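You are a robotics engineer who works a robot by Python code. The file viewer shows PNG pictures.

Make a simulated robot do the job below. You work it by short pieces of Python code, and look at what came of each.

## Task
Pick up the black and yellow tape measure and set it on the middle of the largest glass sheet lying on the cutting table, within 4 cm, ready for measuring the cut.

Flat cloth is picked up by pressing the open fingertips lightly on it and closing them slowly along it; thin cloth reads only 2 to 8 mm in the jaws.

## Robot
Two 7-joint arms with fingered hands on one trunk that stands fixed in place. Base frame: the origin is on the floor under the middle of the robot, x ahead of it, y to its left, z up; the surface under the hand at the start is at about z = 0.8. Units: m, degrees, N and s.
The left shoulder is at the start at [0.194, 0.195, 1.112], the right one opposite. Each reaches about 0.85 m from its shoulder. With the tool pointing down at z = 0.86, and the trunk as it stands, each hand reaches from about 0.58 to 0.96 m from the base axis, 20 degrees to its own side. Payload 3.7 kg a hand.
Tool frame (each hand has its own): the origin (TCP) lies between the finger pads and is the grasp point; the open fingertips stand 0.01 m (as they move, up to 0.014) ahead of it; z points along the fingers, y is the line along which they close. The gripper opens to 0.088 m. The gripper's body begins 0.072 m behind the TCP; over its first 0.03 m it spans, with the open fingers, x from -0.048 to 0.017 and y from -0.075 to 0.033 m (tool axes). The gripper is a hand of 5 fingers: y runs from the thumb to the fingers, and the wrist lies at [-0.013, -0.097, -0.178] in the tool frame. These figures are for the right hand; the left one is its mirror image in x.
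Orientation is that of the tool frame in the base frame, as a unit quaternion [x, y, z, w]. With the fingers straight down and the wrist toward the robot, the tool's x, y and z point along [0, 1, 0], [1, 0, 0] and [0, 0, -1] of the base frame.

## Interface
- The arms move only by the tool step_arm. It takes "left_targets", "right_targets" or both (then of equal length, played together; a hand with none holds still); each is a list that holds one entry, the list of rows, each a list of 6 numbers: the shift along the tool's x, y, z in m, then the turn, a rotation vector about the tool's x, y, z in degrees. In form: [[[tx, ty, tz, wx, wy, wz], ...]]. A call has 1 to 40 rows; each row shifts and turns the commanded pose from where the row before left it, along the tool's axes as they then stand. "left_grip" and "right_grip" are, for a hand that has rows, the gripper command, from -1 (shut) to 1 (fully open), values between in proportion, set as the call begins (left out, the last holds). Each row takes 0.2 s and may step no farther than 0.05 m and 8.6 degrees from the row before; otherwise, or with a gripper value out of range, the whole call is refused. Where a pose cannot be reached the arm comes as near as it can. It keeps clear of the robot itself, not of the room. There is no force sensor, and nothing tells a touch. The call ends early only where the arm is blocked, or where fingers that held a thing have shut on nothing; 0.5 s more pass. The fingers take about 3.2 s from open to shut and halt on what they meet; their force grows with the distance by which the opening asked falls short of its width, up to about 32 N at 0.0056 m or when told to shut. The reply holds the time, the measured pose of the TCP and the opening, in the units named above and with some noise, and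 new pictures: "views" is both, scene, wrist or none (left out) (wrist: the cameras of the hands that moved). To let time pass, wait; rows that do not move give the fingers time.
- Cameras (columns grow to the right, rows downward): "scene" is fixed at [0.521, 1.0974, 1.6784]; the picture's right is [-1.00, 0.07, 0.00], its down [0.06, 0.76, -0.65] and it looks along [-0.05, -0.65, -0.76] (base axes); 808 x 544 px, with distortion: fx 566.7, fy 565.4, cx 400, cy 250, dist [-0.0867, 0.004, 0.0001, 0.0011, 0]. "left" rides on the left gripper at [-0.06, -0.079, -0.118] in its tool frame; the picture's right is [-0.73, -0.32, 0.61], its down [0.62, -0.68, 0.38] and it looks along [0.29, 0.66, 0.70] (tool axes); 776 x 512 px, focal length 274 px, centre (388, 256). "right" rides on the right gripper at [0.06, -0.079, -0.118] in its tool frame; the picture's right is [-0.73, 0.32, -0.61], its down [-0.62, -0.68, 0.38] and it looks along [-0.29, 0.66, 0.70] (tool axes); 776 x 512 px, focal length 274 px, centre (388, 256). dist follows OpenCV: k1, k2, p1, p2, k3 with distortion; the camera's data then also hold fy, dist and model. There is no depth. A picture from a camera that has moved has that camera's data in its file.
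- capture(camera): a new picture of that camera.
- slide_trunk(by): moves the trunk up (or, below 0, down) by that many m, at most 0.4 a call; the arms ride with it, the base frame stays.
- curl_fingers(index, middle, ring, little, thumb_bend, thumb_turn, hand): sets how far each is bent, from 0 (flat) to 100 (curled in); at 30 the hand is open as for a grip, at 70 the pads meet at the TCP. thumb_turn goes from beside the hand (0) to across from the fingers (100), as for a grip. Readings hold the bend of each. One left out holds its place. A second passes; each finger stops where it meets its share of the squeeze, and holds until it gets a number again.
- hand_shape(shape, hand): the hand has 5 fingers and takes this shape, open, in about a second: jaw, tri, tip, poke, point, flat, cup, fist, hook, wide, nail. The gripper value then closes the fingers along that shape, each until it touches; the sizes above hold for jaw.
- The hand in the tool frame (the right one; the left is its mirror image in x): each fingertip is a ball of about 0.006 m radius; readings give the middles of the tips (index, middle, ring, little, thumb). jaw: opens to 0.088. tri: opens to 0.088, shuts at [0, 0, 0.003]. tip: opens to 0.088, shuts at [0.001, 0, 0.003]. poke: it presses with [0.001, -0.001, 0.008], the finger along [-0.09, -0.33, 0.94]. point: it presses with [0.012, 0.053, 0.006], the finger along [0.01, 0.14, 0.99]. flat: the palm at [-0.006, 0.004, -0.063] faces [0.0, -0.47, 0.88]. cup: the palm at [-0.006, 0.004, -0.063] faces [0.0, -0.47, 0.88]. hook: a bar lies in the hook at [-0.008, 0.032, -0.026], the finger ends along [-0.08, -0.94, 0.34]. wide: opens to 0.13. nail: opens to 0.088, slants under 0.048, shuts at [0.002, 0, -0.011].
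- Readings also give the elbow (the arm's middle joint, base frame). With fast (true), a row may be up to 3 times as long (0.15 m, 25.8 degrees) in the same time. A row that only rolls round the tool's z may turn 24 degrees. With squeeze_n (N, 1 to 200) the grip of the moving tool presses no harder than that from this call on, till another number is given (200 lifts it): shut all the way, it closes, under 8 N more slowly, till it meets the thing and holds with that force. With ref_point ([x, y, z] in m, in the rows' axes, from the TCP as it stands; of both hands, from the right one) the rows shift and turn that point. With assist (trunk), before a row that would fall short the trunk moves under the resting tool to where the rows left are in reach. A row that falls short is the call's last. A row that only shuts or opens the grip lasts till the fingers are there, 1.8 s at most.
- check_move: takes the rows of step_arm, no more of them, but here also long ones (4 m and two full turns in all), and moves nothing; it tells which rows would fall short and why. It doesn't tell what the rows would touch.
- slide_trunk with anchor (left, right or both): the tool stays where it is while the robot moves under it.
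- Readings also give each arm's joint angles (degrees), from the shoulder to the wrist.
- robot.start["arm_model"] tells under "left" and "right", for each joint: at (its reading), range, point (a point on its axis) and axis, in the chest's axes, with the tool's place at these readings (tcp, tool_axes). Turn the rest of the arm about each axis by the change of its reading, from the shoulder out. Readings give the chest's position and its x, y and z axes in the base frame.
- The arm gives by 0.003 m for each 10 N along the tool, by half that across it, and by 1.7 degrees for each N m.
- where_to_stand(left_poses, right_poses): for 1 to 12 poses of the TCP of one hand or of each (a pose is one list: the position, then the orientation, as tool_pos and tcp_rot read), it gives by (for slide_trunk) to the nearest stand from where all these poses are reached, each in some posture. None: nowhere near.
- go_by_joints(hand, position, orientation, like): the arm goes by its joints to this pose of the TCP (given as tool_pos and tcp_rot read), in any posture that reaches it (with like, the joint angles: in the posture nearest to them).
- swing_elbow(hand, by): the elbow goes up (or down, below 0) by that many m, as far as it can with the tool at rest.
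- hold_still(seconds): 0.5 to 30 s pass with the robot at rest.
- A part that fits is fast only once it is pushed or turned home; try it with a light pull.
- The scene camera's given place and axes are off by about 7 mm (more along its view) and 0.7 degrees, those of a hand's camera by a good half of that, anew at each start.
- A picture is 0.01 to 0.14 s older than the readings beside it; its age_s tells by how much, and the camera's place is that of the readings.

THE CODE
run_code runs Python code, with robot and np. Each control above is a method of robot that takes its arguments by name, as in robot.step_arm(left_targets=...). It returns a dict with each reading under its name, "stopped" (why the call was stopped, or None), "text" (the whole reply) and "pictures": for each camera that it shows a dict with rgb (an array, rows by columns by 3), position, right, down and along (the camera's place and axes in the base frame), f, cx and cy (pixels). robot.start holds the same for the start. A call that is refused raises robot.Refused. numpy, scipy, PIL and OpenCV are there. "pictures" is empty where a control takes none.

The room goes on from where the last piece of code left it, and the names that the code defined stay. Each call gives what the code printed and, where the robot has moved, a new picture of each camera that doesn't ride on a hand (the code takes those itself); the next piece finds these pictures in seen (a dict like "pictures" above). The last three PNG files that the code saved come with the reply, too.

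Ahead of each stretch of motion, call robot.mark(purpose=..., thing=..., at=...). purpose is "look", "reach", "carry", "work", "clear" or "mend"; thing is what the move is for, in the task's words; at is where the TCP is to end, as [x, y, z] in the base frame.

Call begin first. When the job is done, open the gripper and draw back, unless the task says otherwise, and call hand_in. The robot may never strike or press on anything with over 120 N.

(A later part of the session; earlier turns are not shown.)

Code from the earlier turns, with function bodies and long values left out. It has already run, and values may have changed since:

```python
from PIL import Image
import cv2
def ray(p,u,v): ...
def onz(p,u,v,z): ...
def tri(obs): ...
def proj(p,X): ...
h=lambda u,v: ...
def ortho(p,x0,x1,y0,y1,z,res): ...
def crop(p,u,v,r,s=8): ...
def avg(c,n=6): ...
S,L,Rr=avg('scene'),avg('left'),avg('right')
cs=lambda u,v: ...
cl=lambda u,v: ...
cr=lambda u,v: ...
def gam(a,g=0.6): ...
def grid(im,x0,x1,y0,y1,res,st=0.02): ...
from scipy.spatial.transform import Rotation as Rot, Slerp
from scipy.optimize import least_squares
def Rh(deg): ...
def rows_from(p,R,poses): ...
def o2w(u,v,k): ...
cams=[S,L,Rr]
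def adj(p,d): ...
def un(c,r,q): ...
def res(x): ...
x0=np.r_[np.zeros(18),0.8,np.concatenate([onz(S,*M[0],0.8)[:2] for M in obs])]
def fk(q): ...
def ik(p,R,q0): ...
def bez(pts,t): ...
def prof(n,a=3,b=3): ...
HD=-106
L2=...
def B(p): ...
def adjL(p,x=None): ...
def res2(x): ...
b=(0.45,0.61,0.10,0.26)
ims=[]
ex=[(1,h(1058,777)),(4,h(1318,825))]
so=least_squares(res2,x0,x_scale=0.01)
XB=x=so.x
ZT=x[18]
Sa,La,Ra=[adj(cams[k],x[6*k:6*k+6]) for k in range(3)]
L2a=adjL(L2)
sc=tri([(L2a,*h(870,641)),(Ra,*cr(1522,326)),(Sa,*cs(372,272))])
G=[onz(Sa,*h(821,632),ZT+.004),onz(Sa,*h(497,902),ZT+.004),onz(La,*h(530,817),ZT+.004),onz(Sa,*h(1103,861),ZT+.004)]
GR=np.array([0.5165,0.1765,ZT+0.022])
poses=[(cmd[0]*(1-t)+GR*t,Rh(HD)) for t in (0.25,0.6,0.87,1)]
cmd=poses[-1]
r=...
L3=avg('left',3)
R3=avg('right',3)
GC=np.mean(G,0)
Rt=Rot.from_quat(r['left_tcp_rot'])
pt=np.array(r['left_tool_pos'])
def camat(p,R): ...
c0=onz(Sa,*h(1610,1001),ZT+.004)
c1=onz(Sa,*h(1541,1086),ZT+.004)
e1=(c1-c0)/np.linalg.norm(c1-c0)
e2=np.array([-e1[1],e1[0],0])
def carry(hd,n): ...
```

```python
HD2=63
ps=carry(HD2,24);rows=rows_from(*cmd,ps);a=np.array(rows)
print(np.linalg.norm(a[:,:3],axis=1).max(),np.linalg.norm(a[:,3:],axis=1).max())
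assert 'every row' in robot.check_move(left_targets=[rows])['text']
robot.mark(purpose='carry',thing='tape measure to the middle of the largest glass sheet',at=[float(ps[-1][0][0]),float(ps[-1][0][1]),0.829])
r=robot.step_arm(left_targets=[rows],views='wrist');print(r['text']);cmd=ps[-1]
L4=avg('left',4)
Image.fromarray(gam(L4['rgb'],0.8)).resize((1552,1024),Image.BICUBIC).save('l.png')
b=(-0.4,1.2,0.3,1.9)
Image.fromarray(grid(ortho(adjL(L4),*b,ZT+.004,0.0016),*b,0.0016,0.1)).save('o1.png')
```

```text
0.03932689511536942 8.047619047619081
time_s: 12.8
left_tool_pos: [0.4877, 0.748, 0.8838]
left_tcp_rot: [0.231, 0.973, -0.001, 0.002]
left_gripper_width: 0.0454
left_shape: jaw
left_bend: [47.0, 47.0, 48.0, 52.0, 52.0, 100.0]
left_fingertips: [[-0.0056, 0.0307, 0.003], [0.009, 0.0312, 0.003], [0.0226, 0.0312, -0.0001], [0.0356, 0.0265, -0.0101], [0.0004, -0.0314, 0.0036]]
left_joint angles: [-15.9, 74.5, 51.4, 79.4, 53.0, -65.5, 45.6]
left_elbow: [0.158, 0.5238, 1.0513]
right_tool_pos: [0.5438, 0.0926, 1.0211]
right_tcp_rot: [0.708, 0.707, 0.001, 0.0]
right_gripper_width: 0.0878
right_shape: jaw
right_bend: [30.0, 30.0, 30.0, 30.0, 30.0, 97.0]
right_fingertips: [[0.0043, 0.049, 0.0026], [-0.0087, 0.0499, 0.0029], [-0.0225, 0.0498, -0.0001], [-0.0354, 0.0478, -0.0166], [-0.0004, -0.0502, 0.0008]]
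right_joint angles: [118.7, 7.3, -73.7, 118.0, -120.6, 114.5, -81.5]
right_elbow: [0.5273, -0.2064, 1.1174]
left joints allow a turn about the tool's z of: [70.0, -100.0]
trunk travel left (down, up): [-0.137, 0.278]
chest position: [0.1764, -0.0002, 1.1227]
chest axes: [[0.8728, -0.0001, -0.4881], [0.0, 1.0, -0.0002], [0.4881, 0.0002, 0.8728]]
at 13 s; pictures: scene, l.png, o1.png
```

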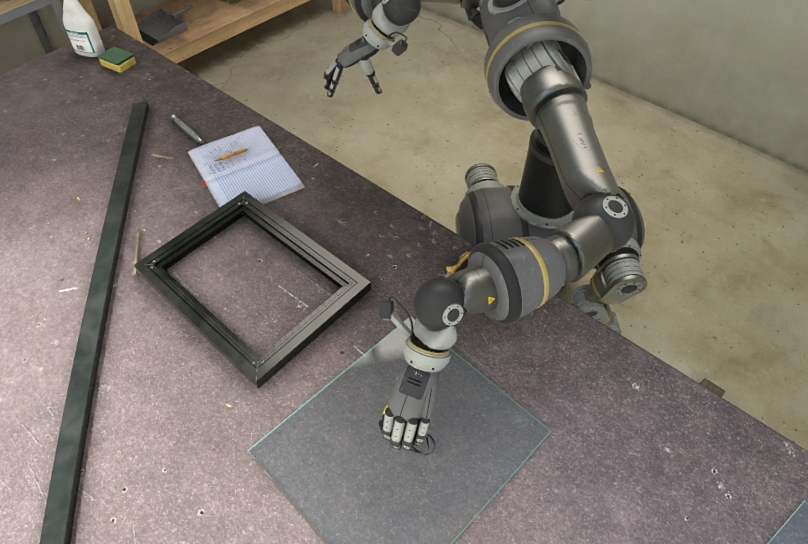

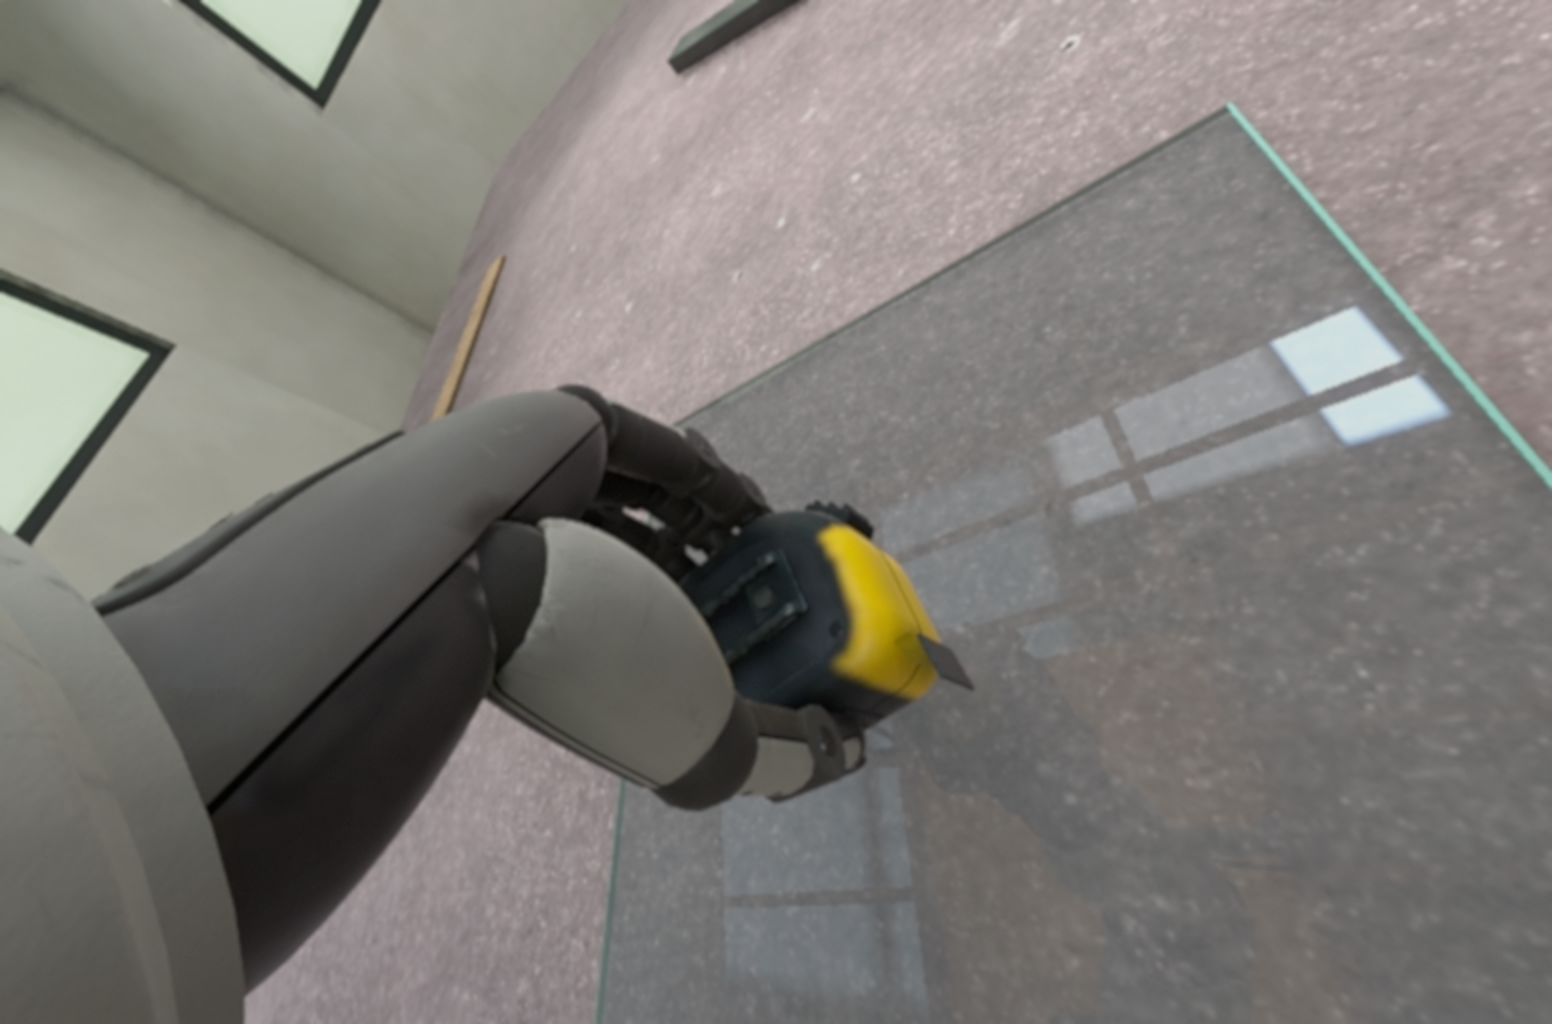

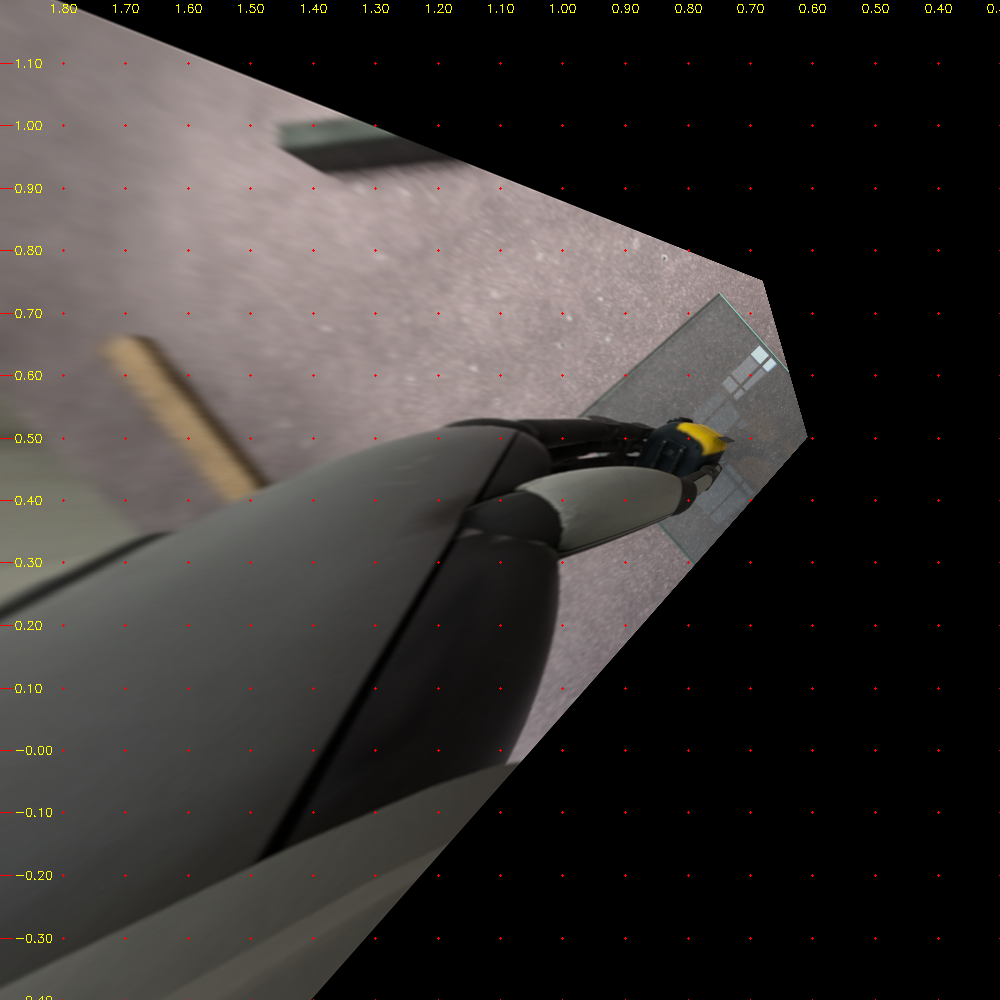

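```python
PL=np.array([cmd[0][0],cmd[0][1],GR[2]+0.004])
ps=[(cmd[0]*(1-t)+PL*t,cmd[1]) for t in (0.2,0.48,0.72,0.87,0.96,1)]
robot.mark(purpose='carry',thing='tape measure to the middle of the largest glass sheet',at=PL.tolist())
r=robot.step_arm(left_targets=[rows_from(*cmd,ps)],views='wrist');print(r['text']);cmd=ps[-1]
L5=avg('left',4)
Image.fromarray(gam(L5['rgb'],0.8)).resize((1552,1024),Image.BICUBIC).save('l.png')
print('corner from above',onz(adjL(L4),*h(1229,104),ZT+.004),'expected now at',proj(adjL(L5),onz(adjL(L4),*h(1229,104),ZT+.004))*2+.5)
```

```text
time_s: 14.5
left_tool_pos: [0.4887, 0.7479, 0.8322]
left_tcp_rot: [0.234, 0.972, 0.002, 0.002]
left_gripper_width: 0.0455
left_shape: jaw
left_bend: [47.0, 47.0, 48.0, 52.0, 51.0, 100.0]
left_fingertips: [[-0.0056, 0.0307, 0.003], [0.009, 0.0312, 0.003], [0.0226, 0.0312, -0.0001], [0.0356, 0.0265, -0.0101], [0.0004, -0.0314, 0.0036]]
left_joint angles: [-15.3, 75.0, 41.3, 76.9, 52.7, -56.7, 50.2]
left_elbow: [0.1631, 0.5206, 1.0509]
right_tool_pos: [0.5433, 0.092, 1.021]
right_tcp_rot: [0.708, 0.707, 0.001, 0.0]
right_gripper_width: 0.0878
right_shape: jaw
right_bend: [30.0, 30.0, 30.0, 30.0, 30.0, 97.0]
right_fingertips: [[0.0043, 0.049, 0.0026], [-0.0087, 0.0499, 0.0029], [-0.0225, 0.0498, -0.0001], [-0.0354, 0.0478, -0.0166], [-0.0004, -0.0502, 0.0008]]
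right_joint angles: [118.6, 7.3, -73.8, 118.0, -120.6, 114.4, -81.5]
right_elbow: [0.5284, -0.2076, 1.114]
left joints allow a turn about the tool's z of: [60.0, -90.0]
trunk travel left (down, up): [-0.137, 0.278]
chest position: [0.1761, -0.0001, 1.1229]
chest axes: [[0.8732, 0.0002, -0.4873], [0.0, 1.0, 0.0005], [0.4873, -0.0004, 0.8732]]
corner from above [0.73221798 0.7495642  0.80736529] expected now at [[1229.02287911  -45.53329248]]
at 15 s; pictures: scene, l.png
```

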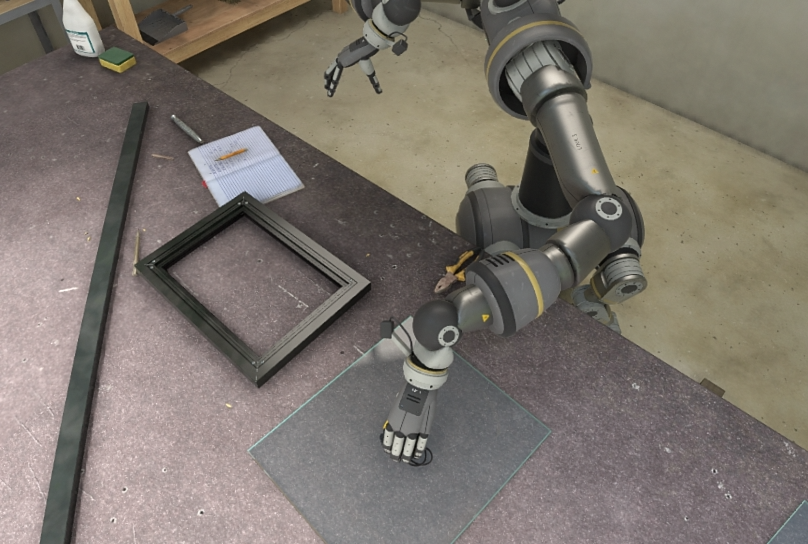

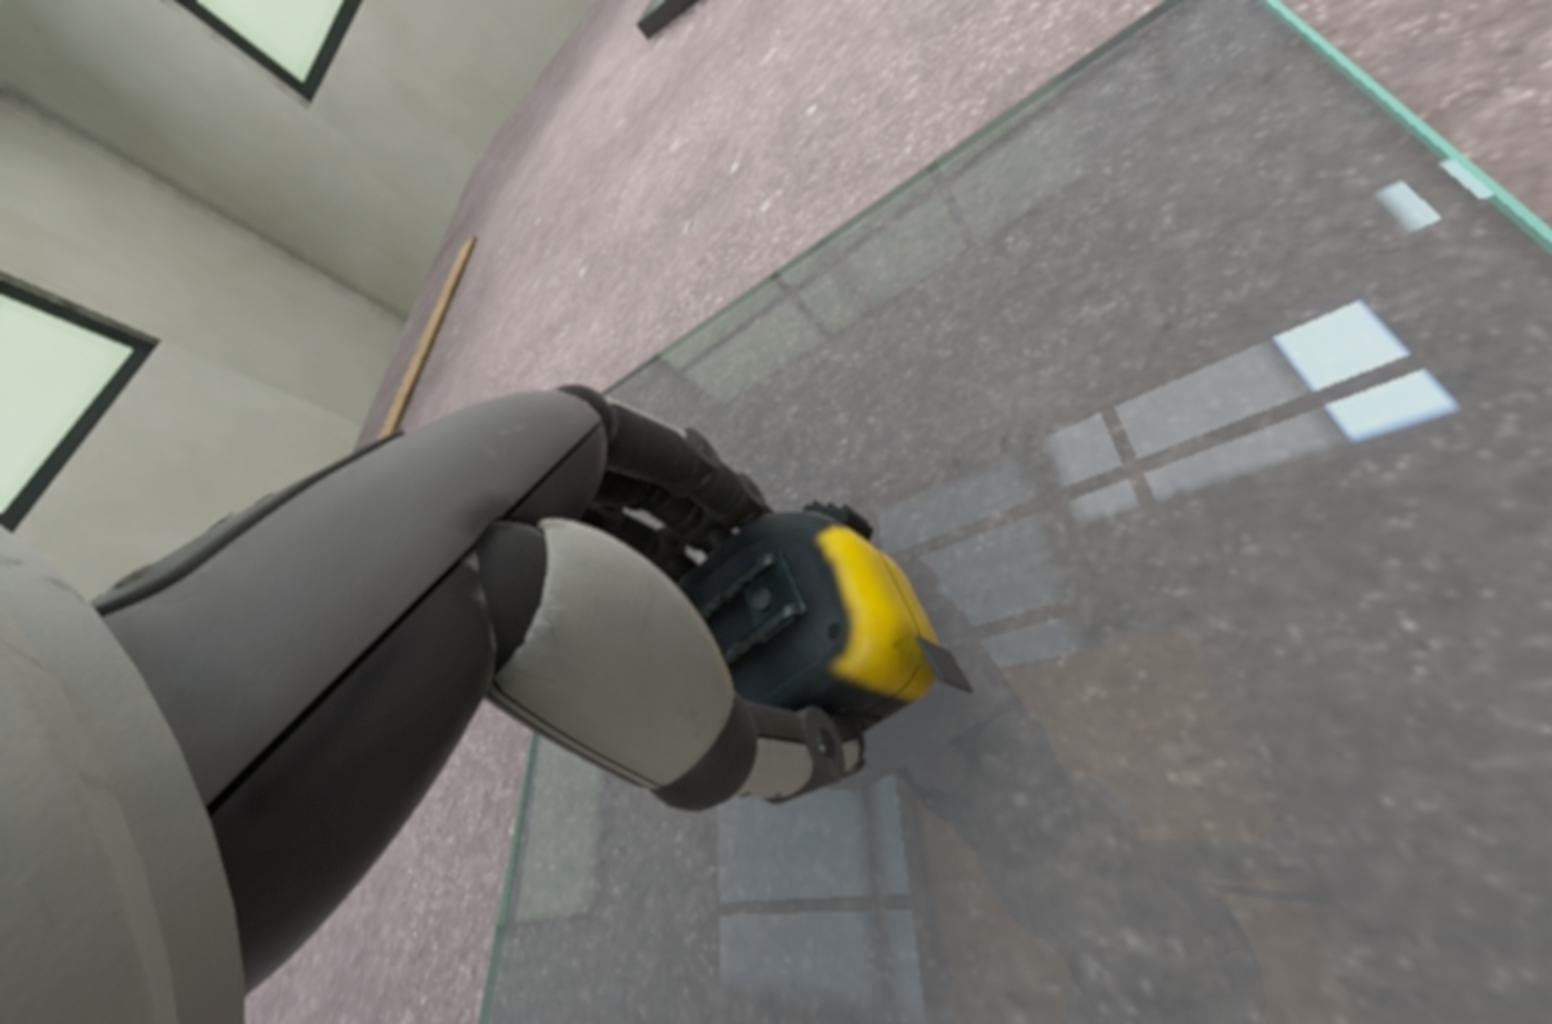

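```python
END=PL+[-0.035,-0.07,0.15]
robot.mark(purpose='clear',thing='black and yellow tape measure',at=END.tolist())
r=robot.step_arm(left_targets=[[[0]*6]],left_grip=1);print(r['stopped'],r['left_tool_pos'],r['left_gripper_width'])
assert r['left_gripper_width']>0.075
ps=[(bez([PL,PL+[0,0,0.07],PL+[0,0,0.12],END],t),cmd[1]) for t in prof(8,3,2).clip(0,1)]
rows=rows_from(*cmd,ps)
assert 'every row' in robot.check_move(left_targets=[rows])['text']
r=robot.step_arm(left_targets=[rows],views='wrist');print(r['stopped'],r['left_tool_pos']);cmd=ps[-1]
L6=avg('left',3);S6=avg('scene',4)
Image.fromarray(gam(L6['rgb'],0.8)).resize((1552,1024),Image.BICUBIC).save('l.png')
b=(0.385,0.585,0.65,0.85);ims=[]
for p in (adj(S6,XB[:6]),adjL(L6)):
    im=grid(gam(ortho(p,*b,ZT+0.042,0.0003125)),*b,0.0003125)
    c=(int((b[3]-GC[1])/0.0003125),int((b[1]-GC[0])/0.0003125));cv2.circle(im,c,128,(0,255,0),1);cv2.drawMarker(im,c,(0,255,0));ims.append(im)
Image.fromarray(np.hstack(ims)).save('o1.png')
Image.fromarray(np.clip(np.abs(S6['rgb'].astype(int)-S['rgb'])*3,0,255).astype(np.uint8)).save('d.png')
```

```text
None [0.4863, 0.7479, 0.8305] 0.0871
None [0.4526, 0.6757, 0.9803]
at 18 s; pictures: scene, l.png, o1.png, d.png
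```

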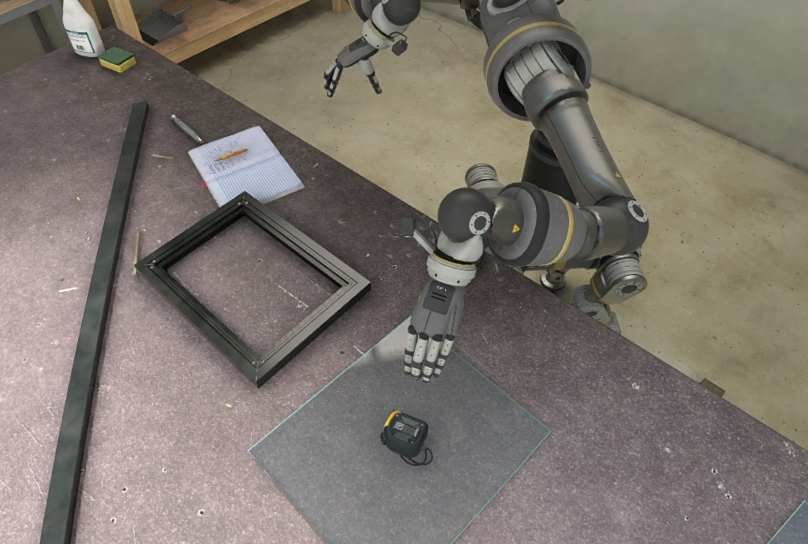

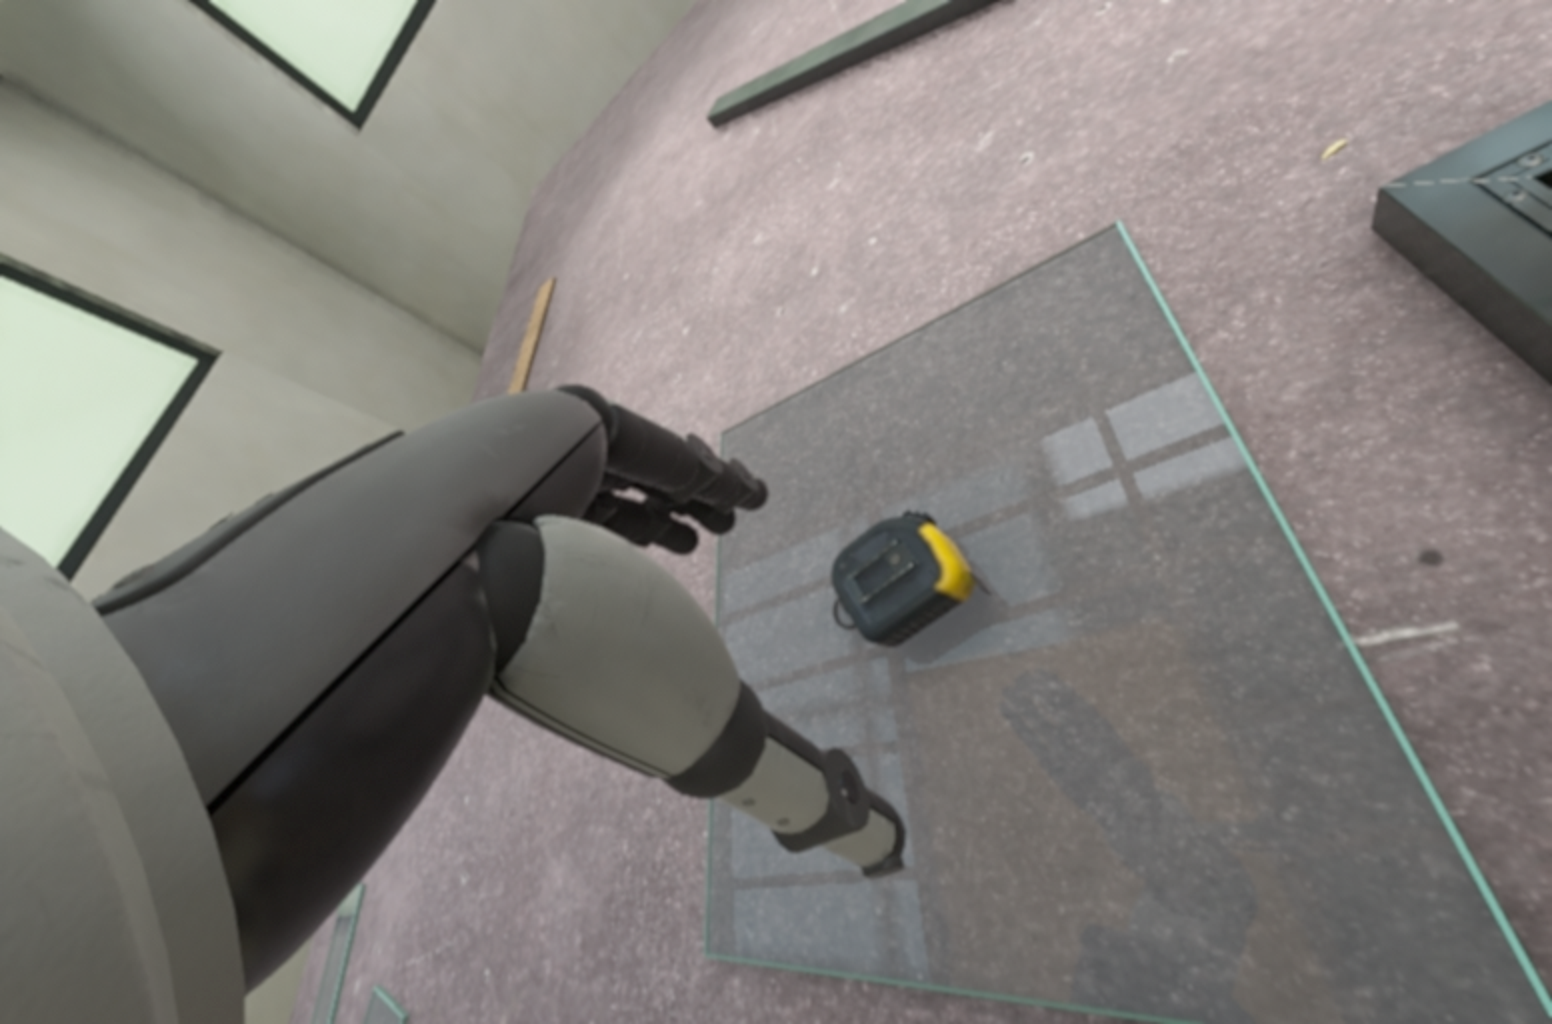

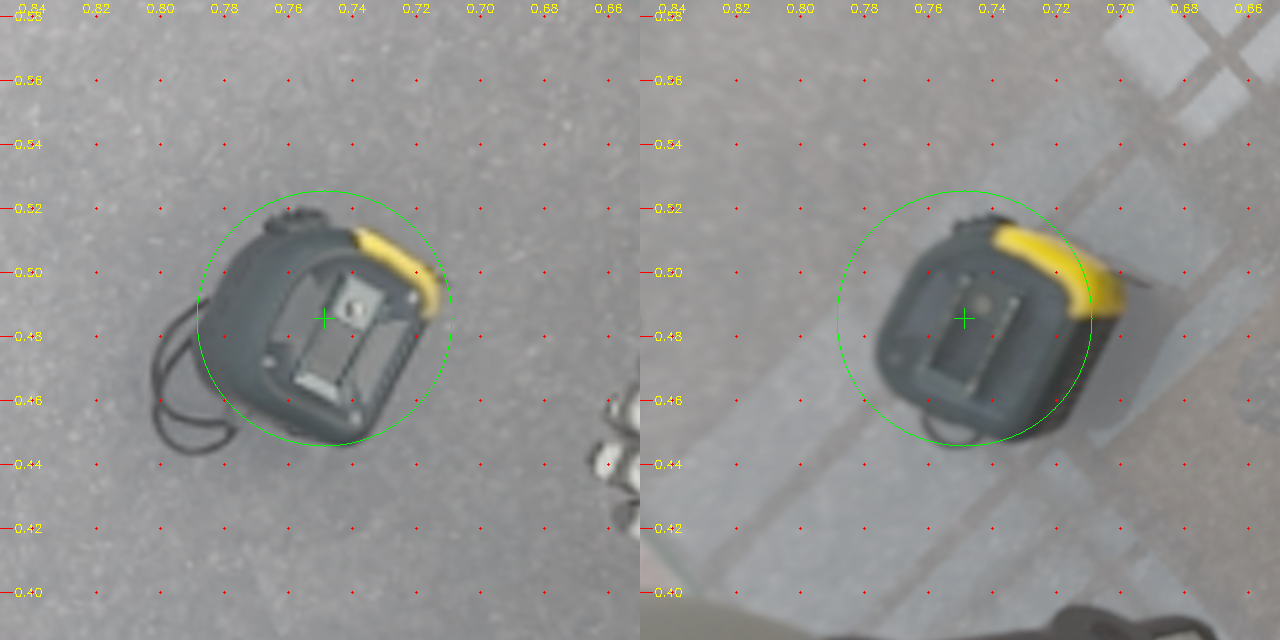

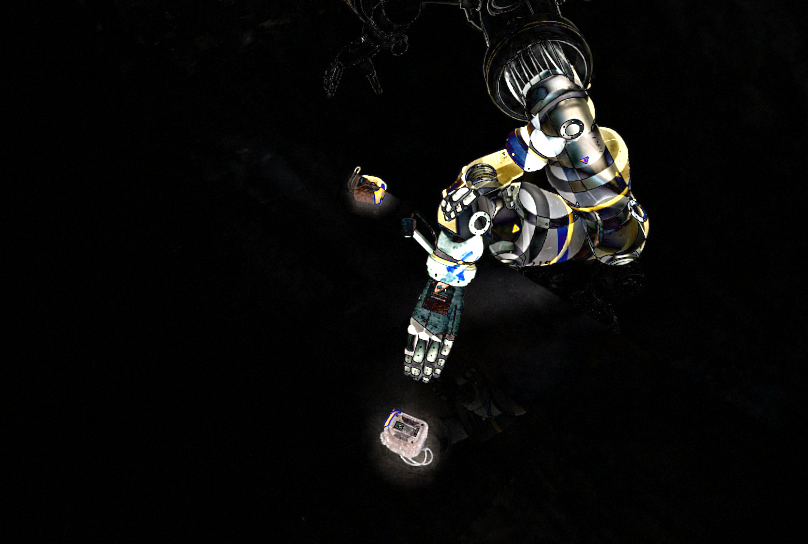

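```python
q=adjL(L6)
C=[onz(q,*h(*m),ZT+.004) for m in [(1118,223),(722,433),(706,955)]]
print(np.round(C,3),(C[0]+C[2])/2,onz(q,*h(888,568),ZT+.042))
b=(-0.6,0.8,0.45,1.65)
a1=ortho(q,*b,ZT+.004,0.0014);a2=ortho(adj(S6,XB[:6]),*b,ZT+.004,0.0014)
Image.fromarray(grid(np.where(a1.sum(2,keepdims=True)>0,a1,a2),*b,0.0014,0.1)).save('o1.png')
```

```text
[[0.731 0.75  0.807]
 [0.522 0.988 0.807]
 [0.246 0.745 0.807]] [0.48816525 0.74743653 0.80736529] [0.48390549 0.74368764 0.84536529]
at 18 s; pictures: o1.png
```

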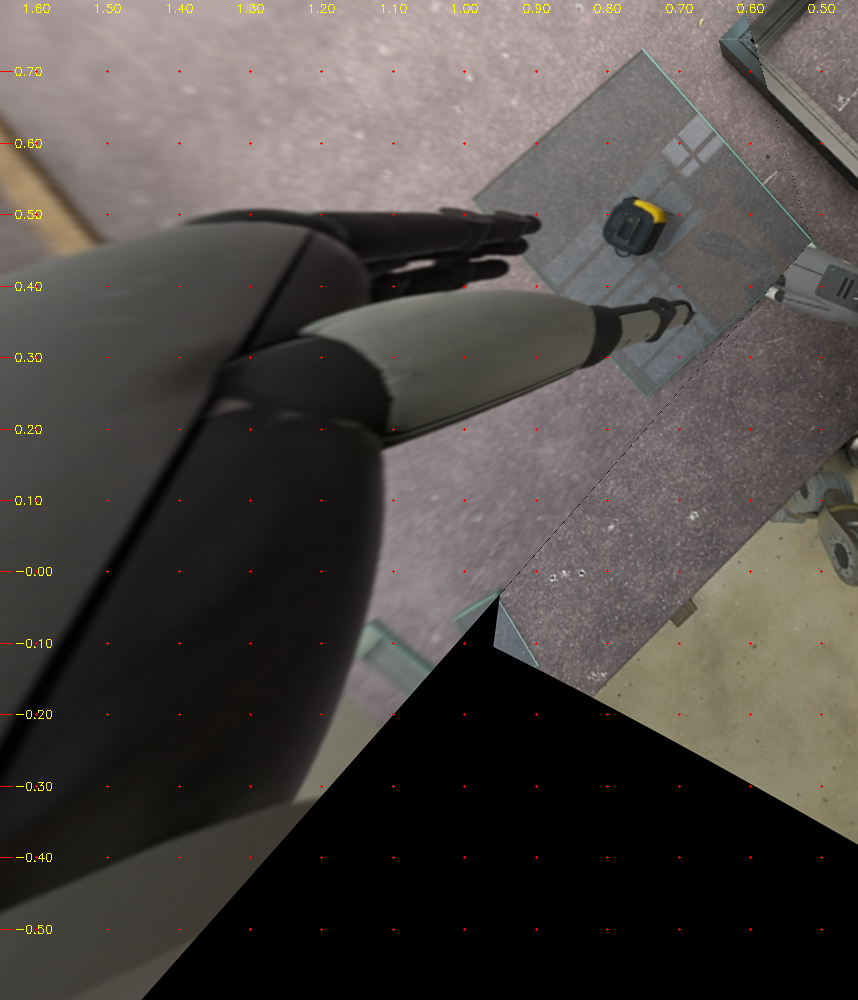

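Request:
hand_in()

```text
Handed in.
```

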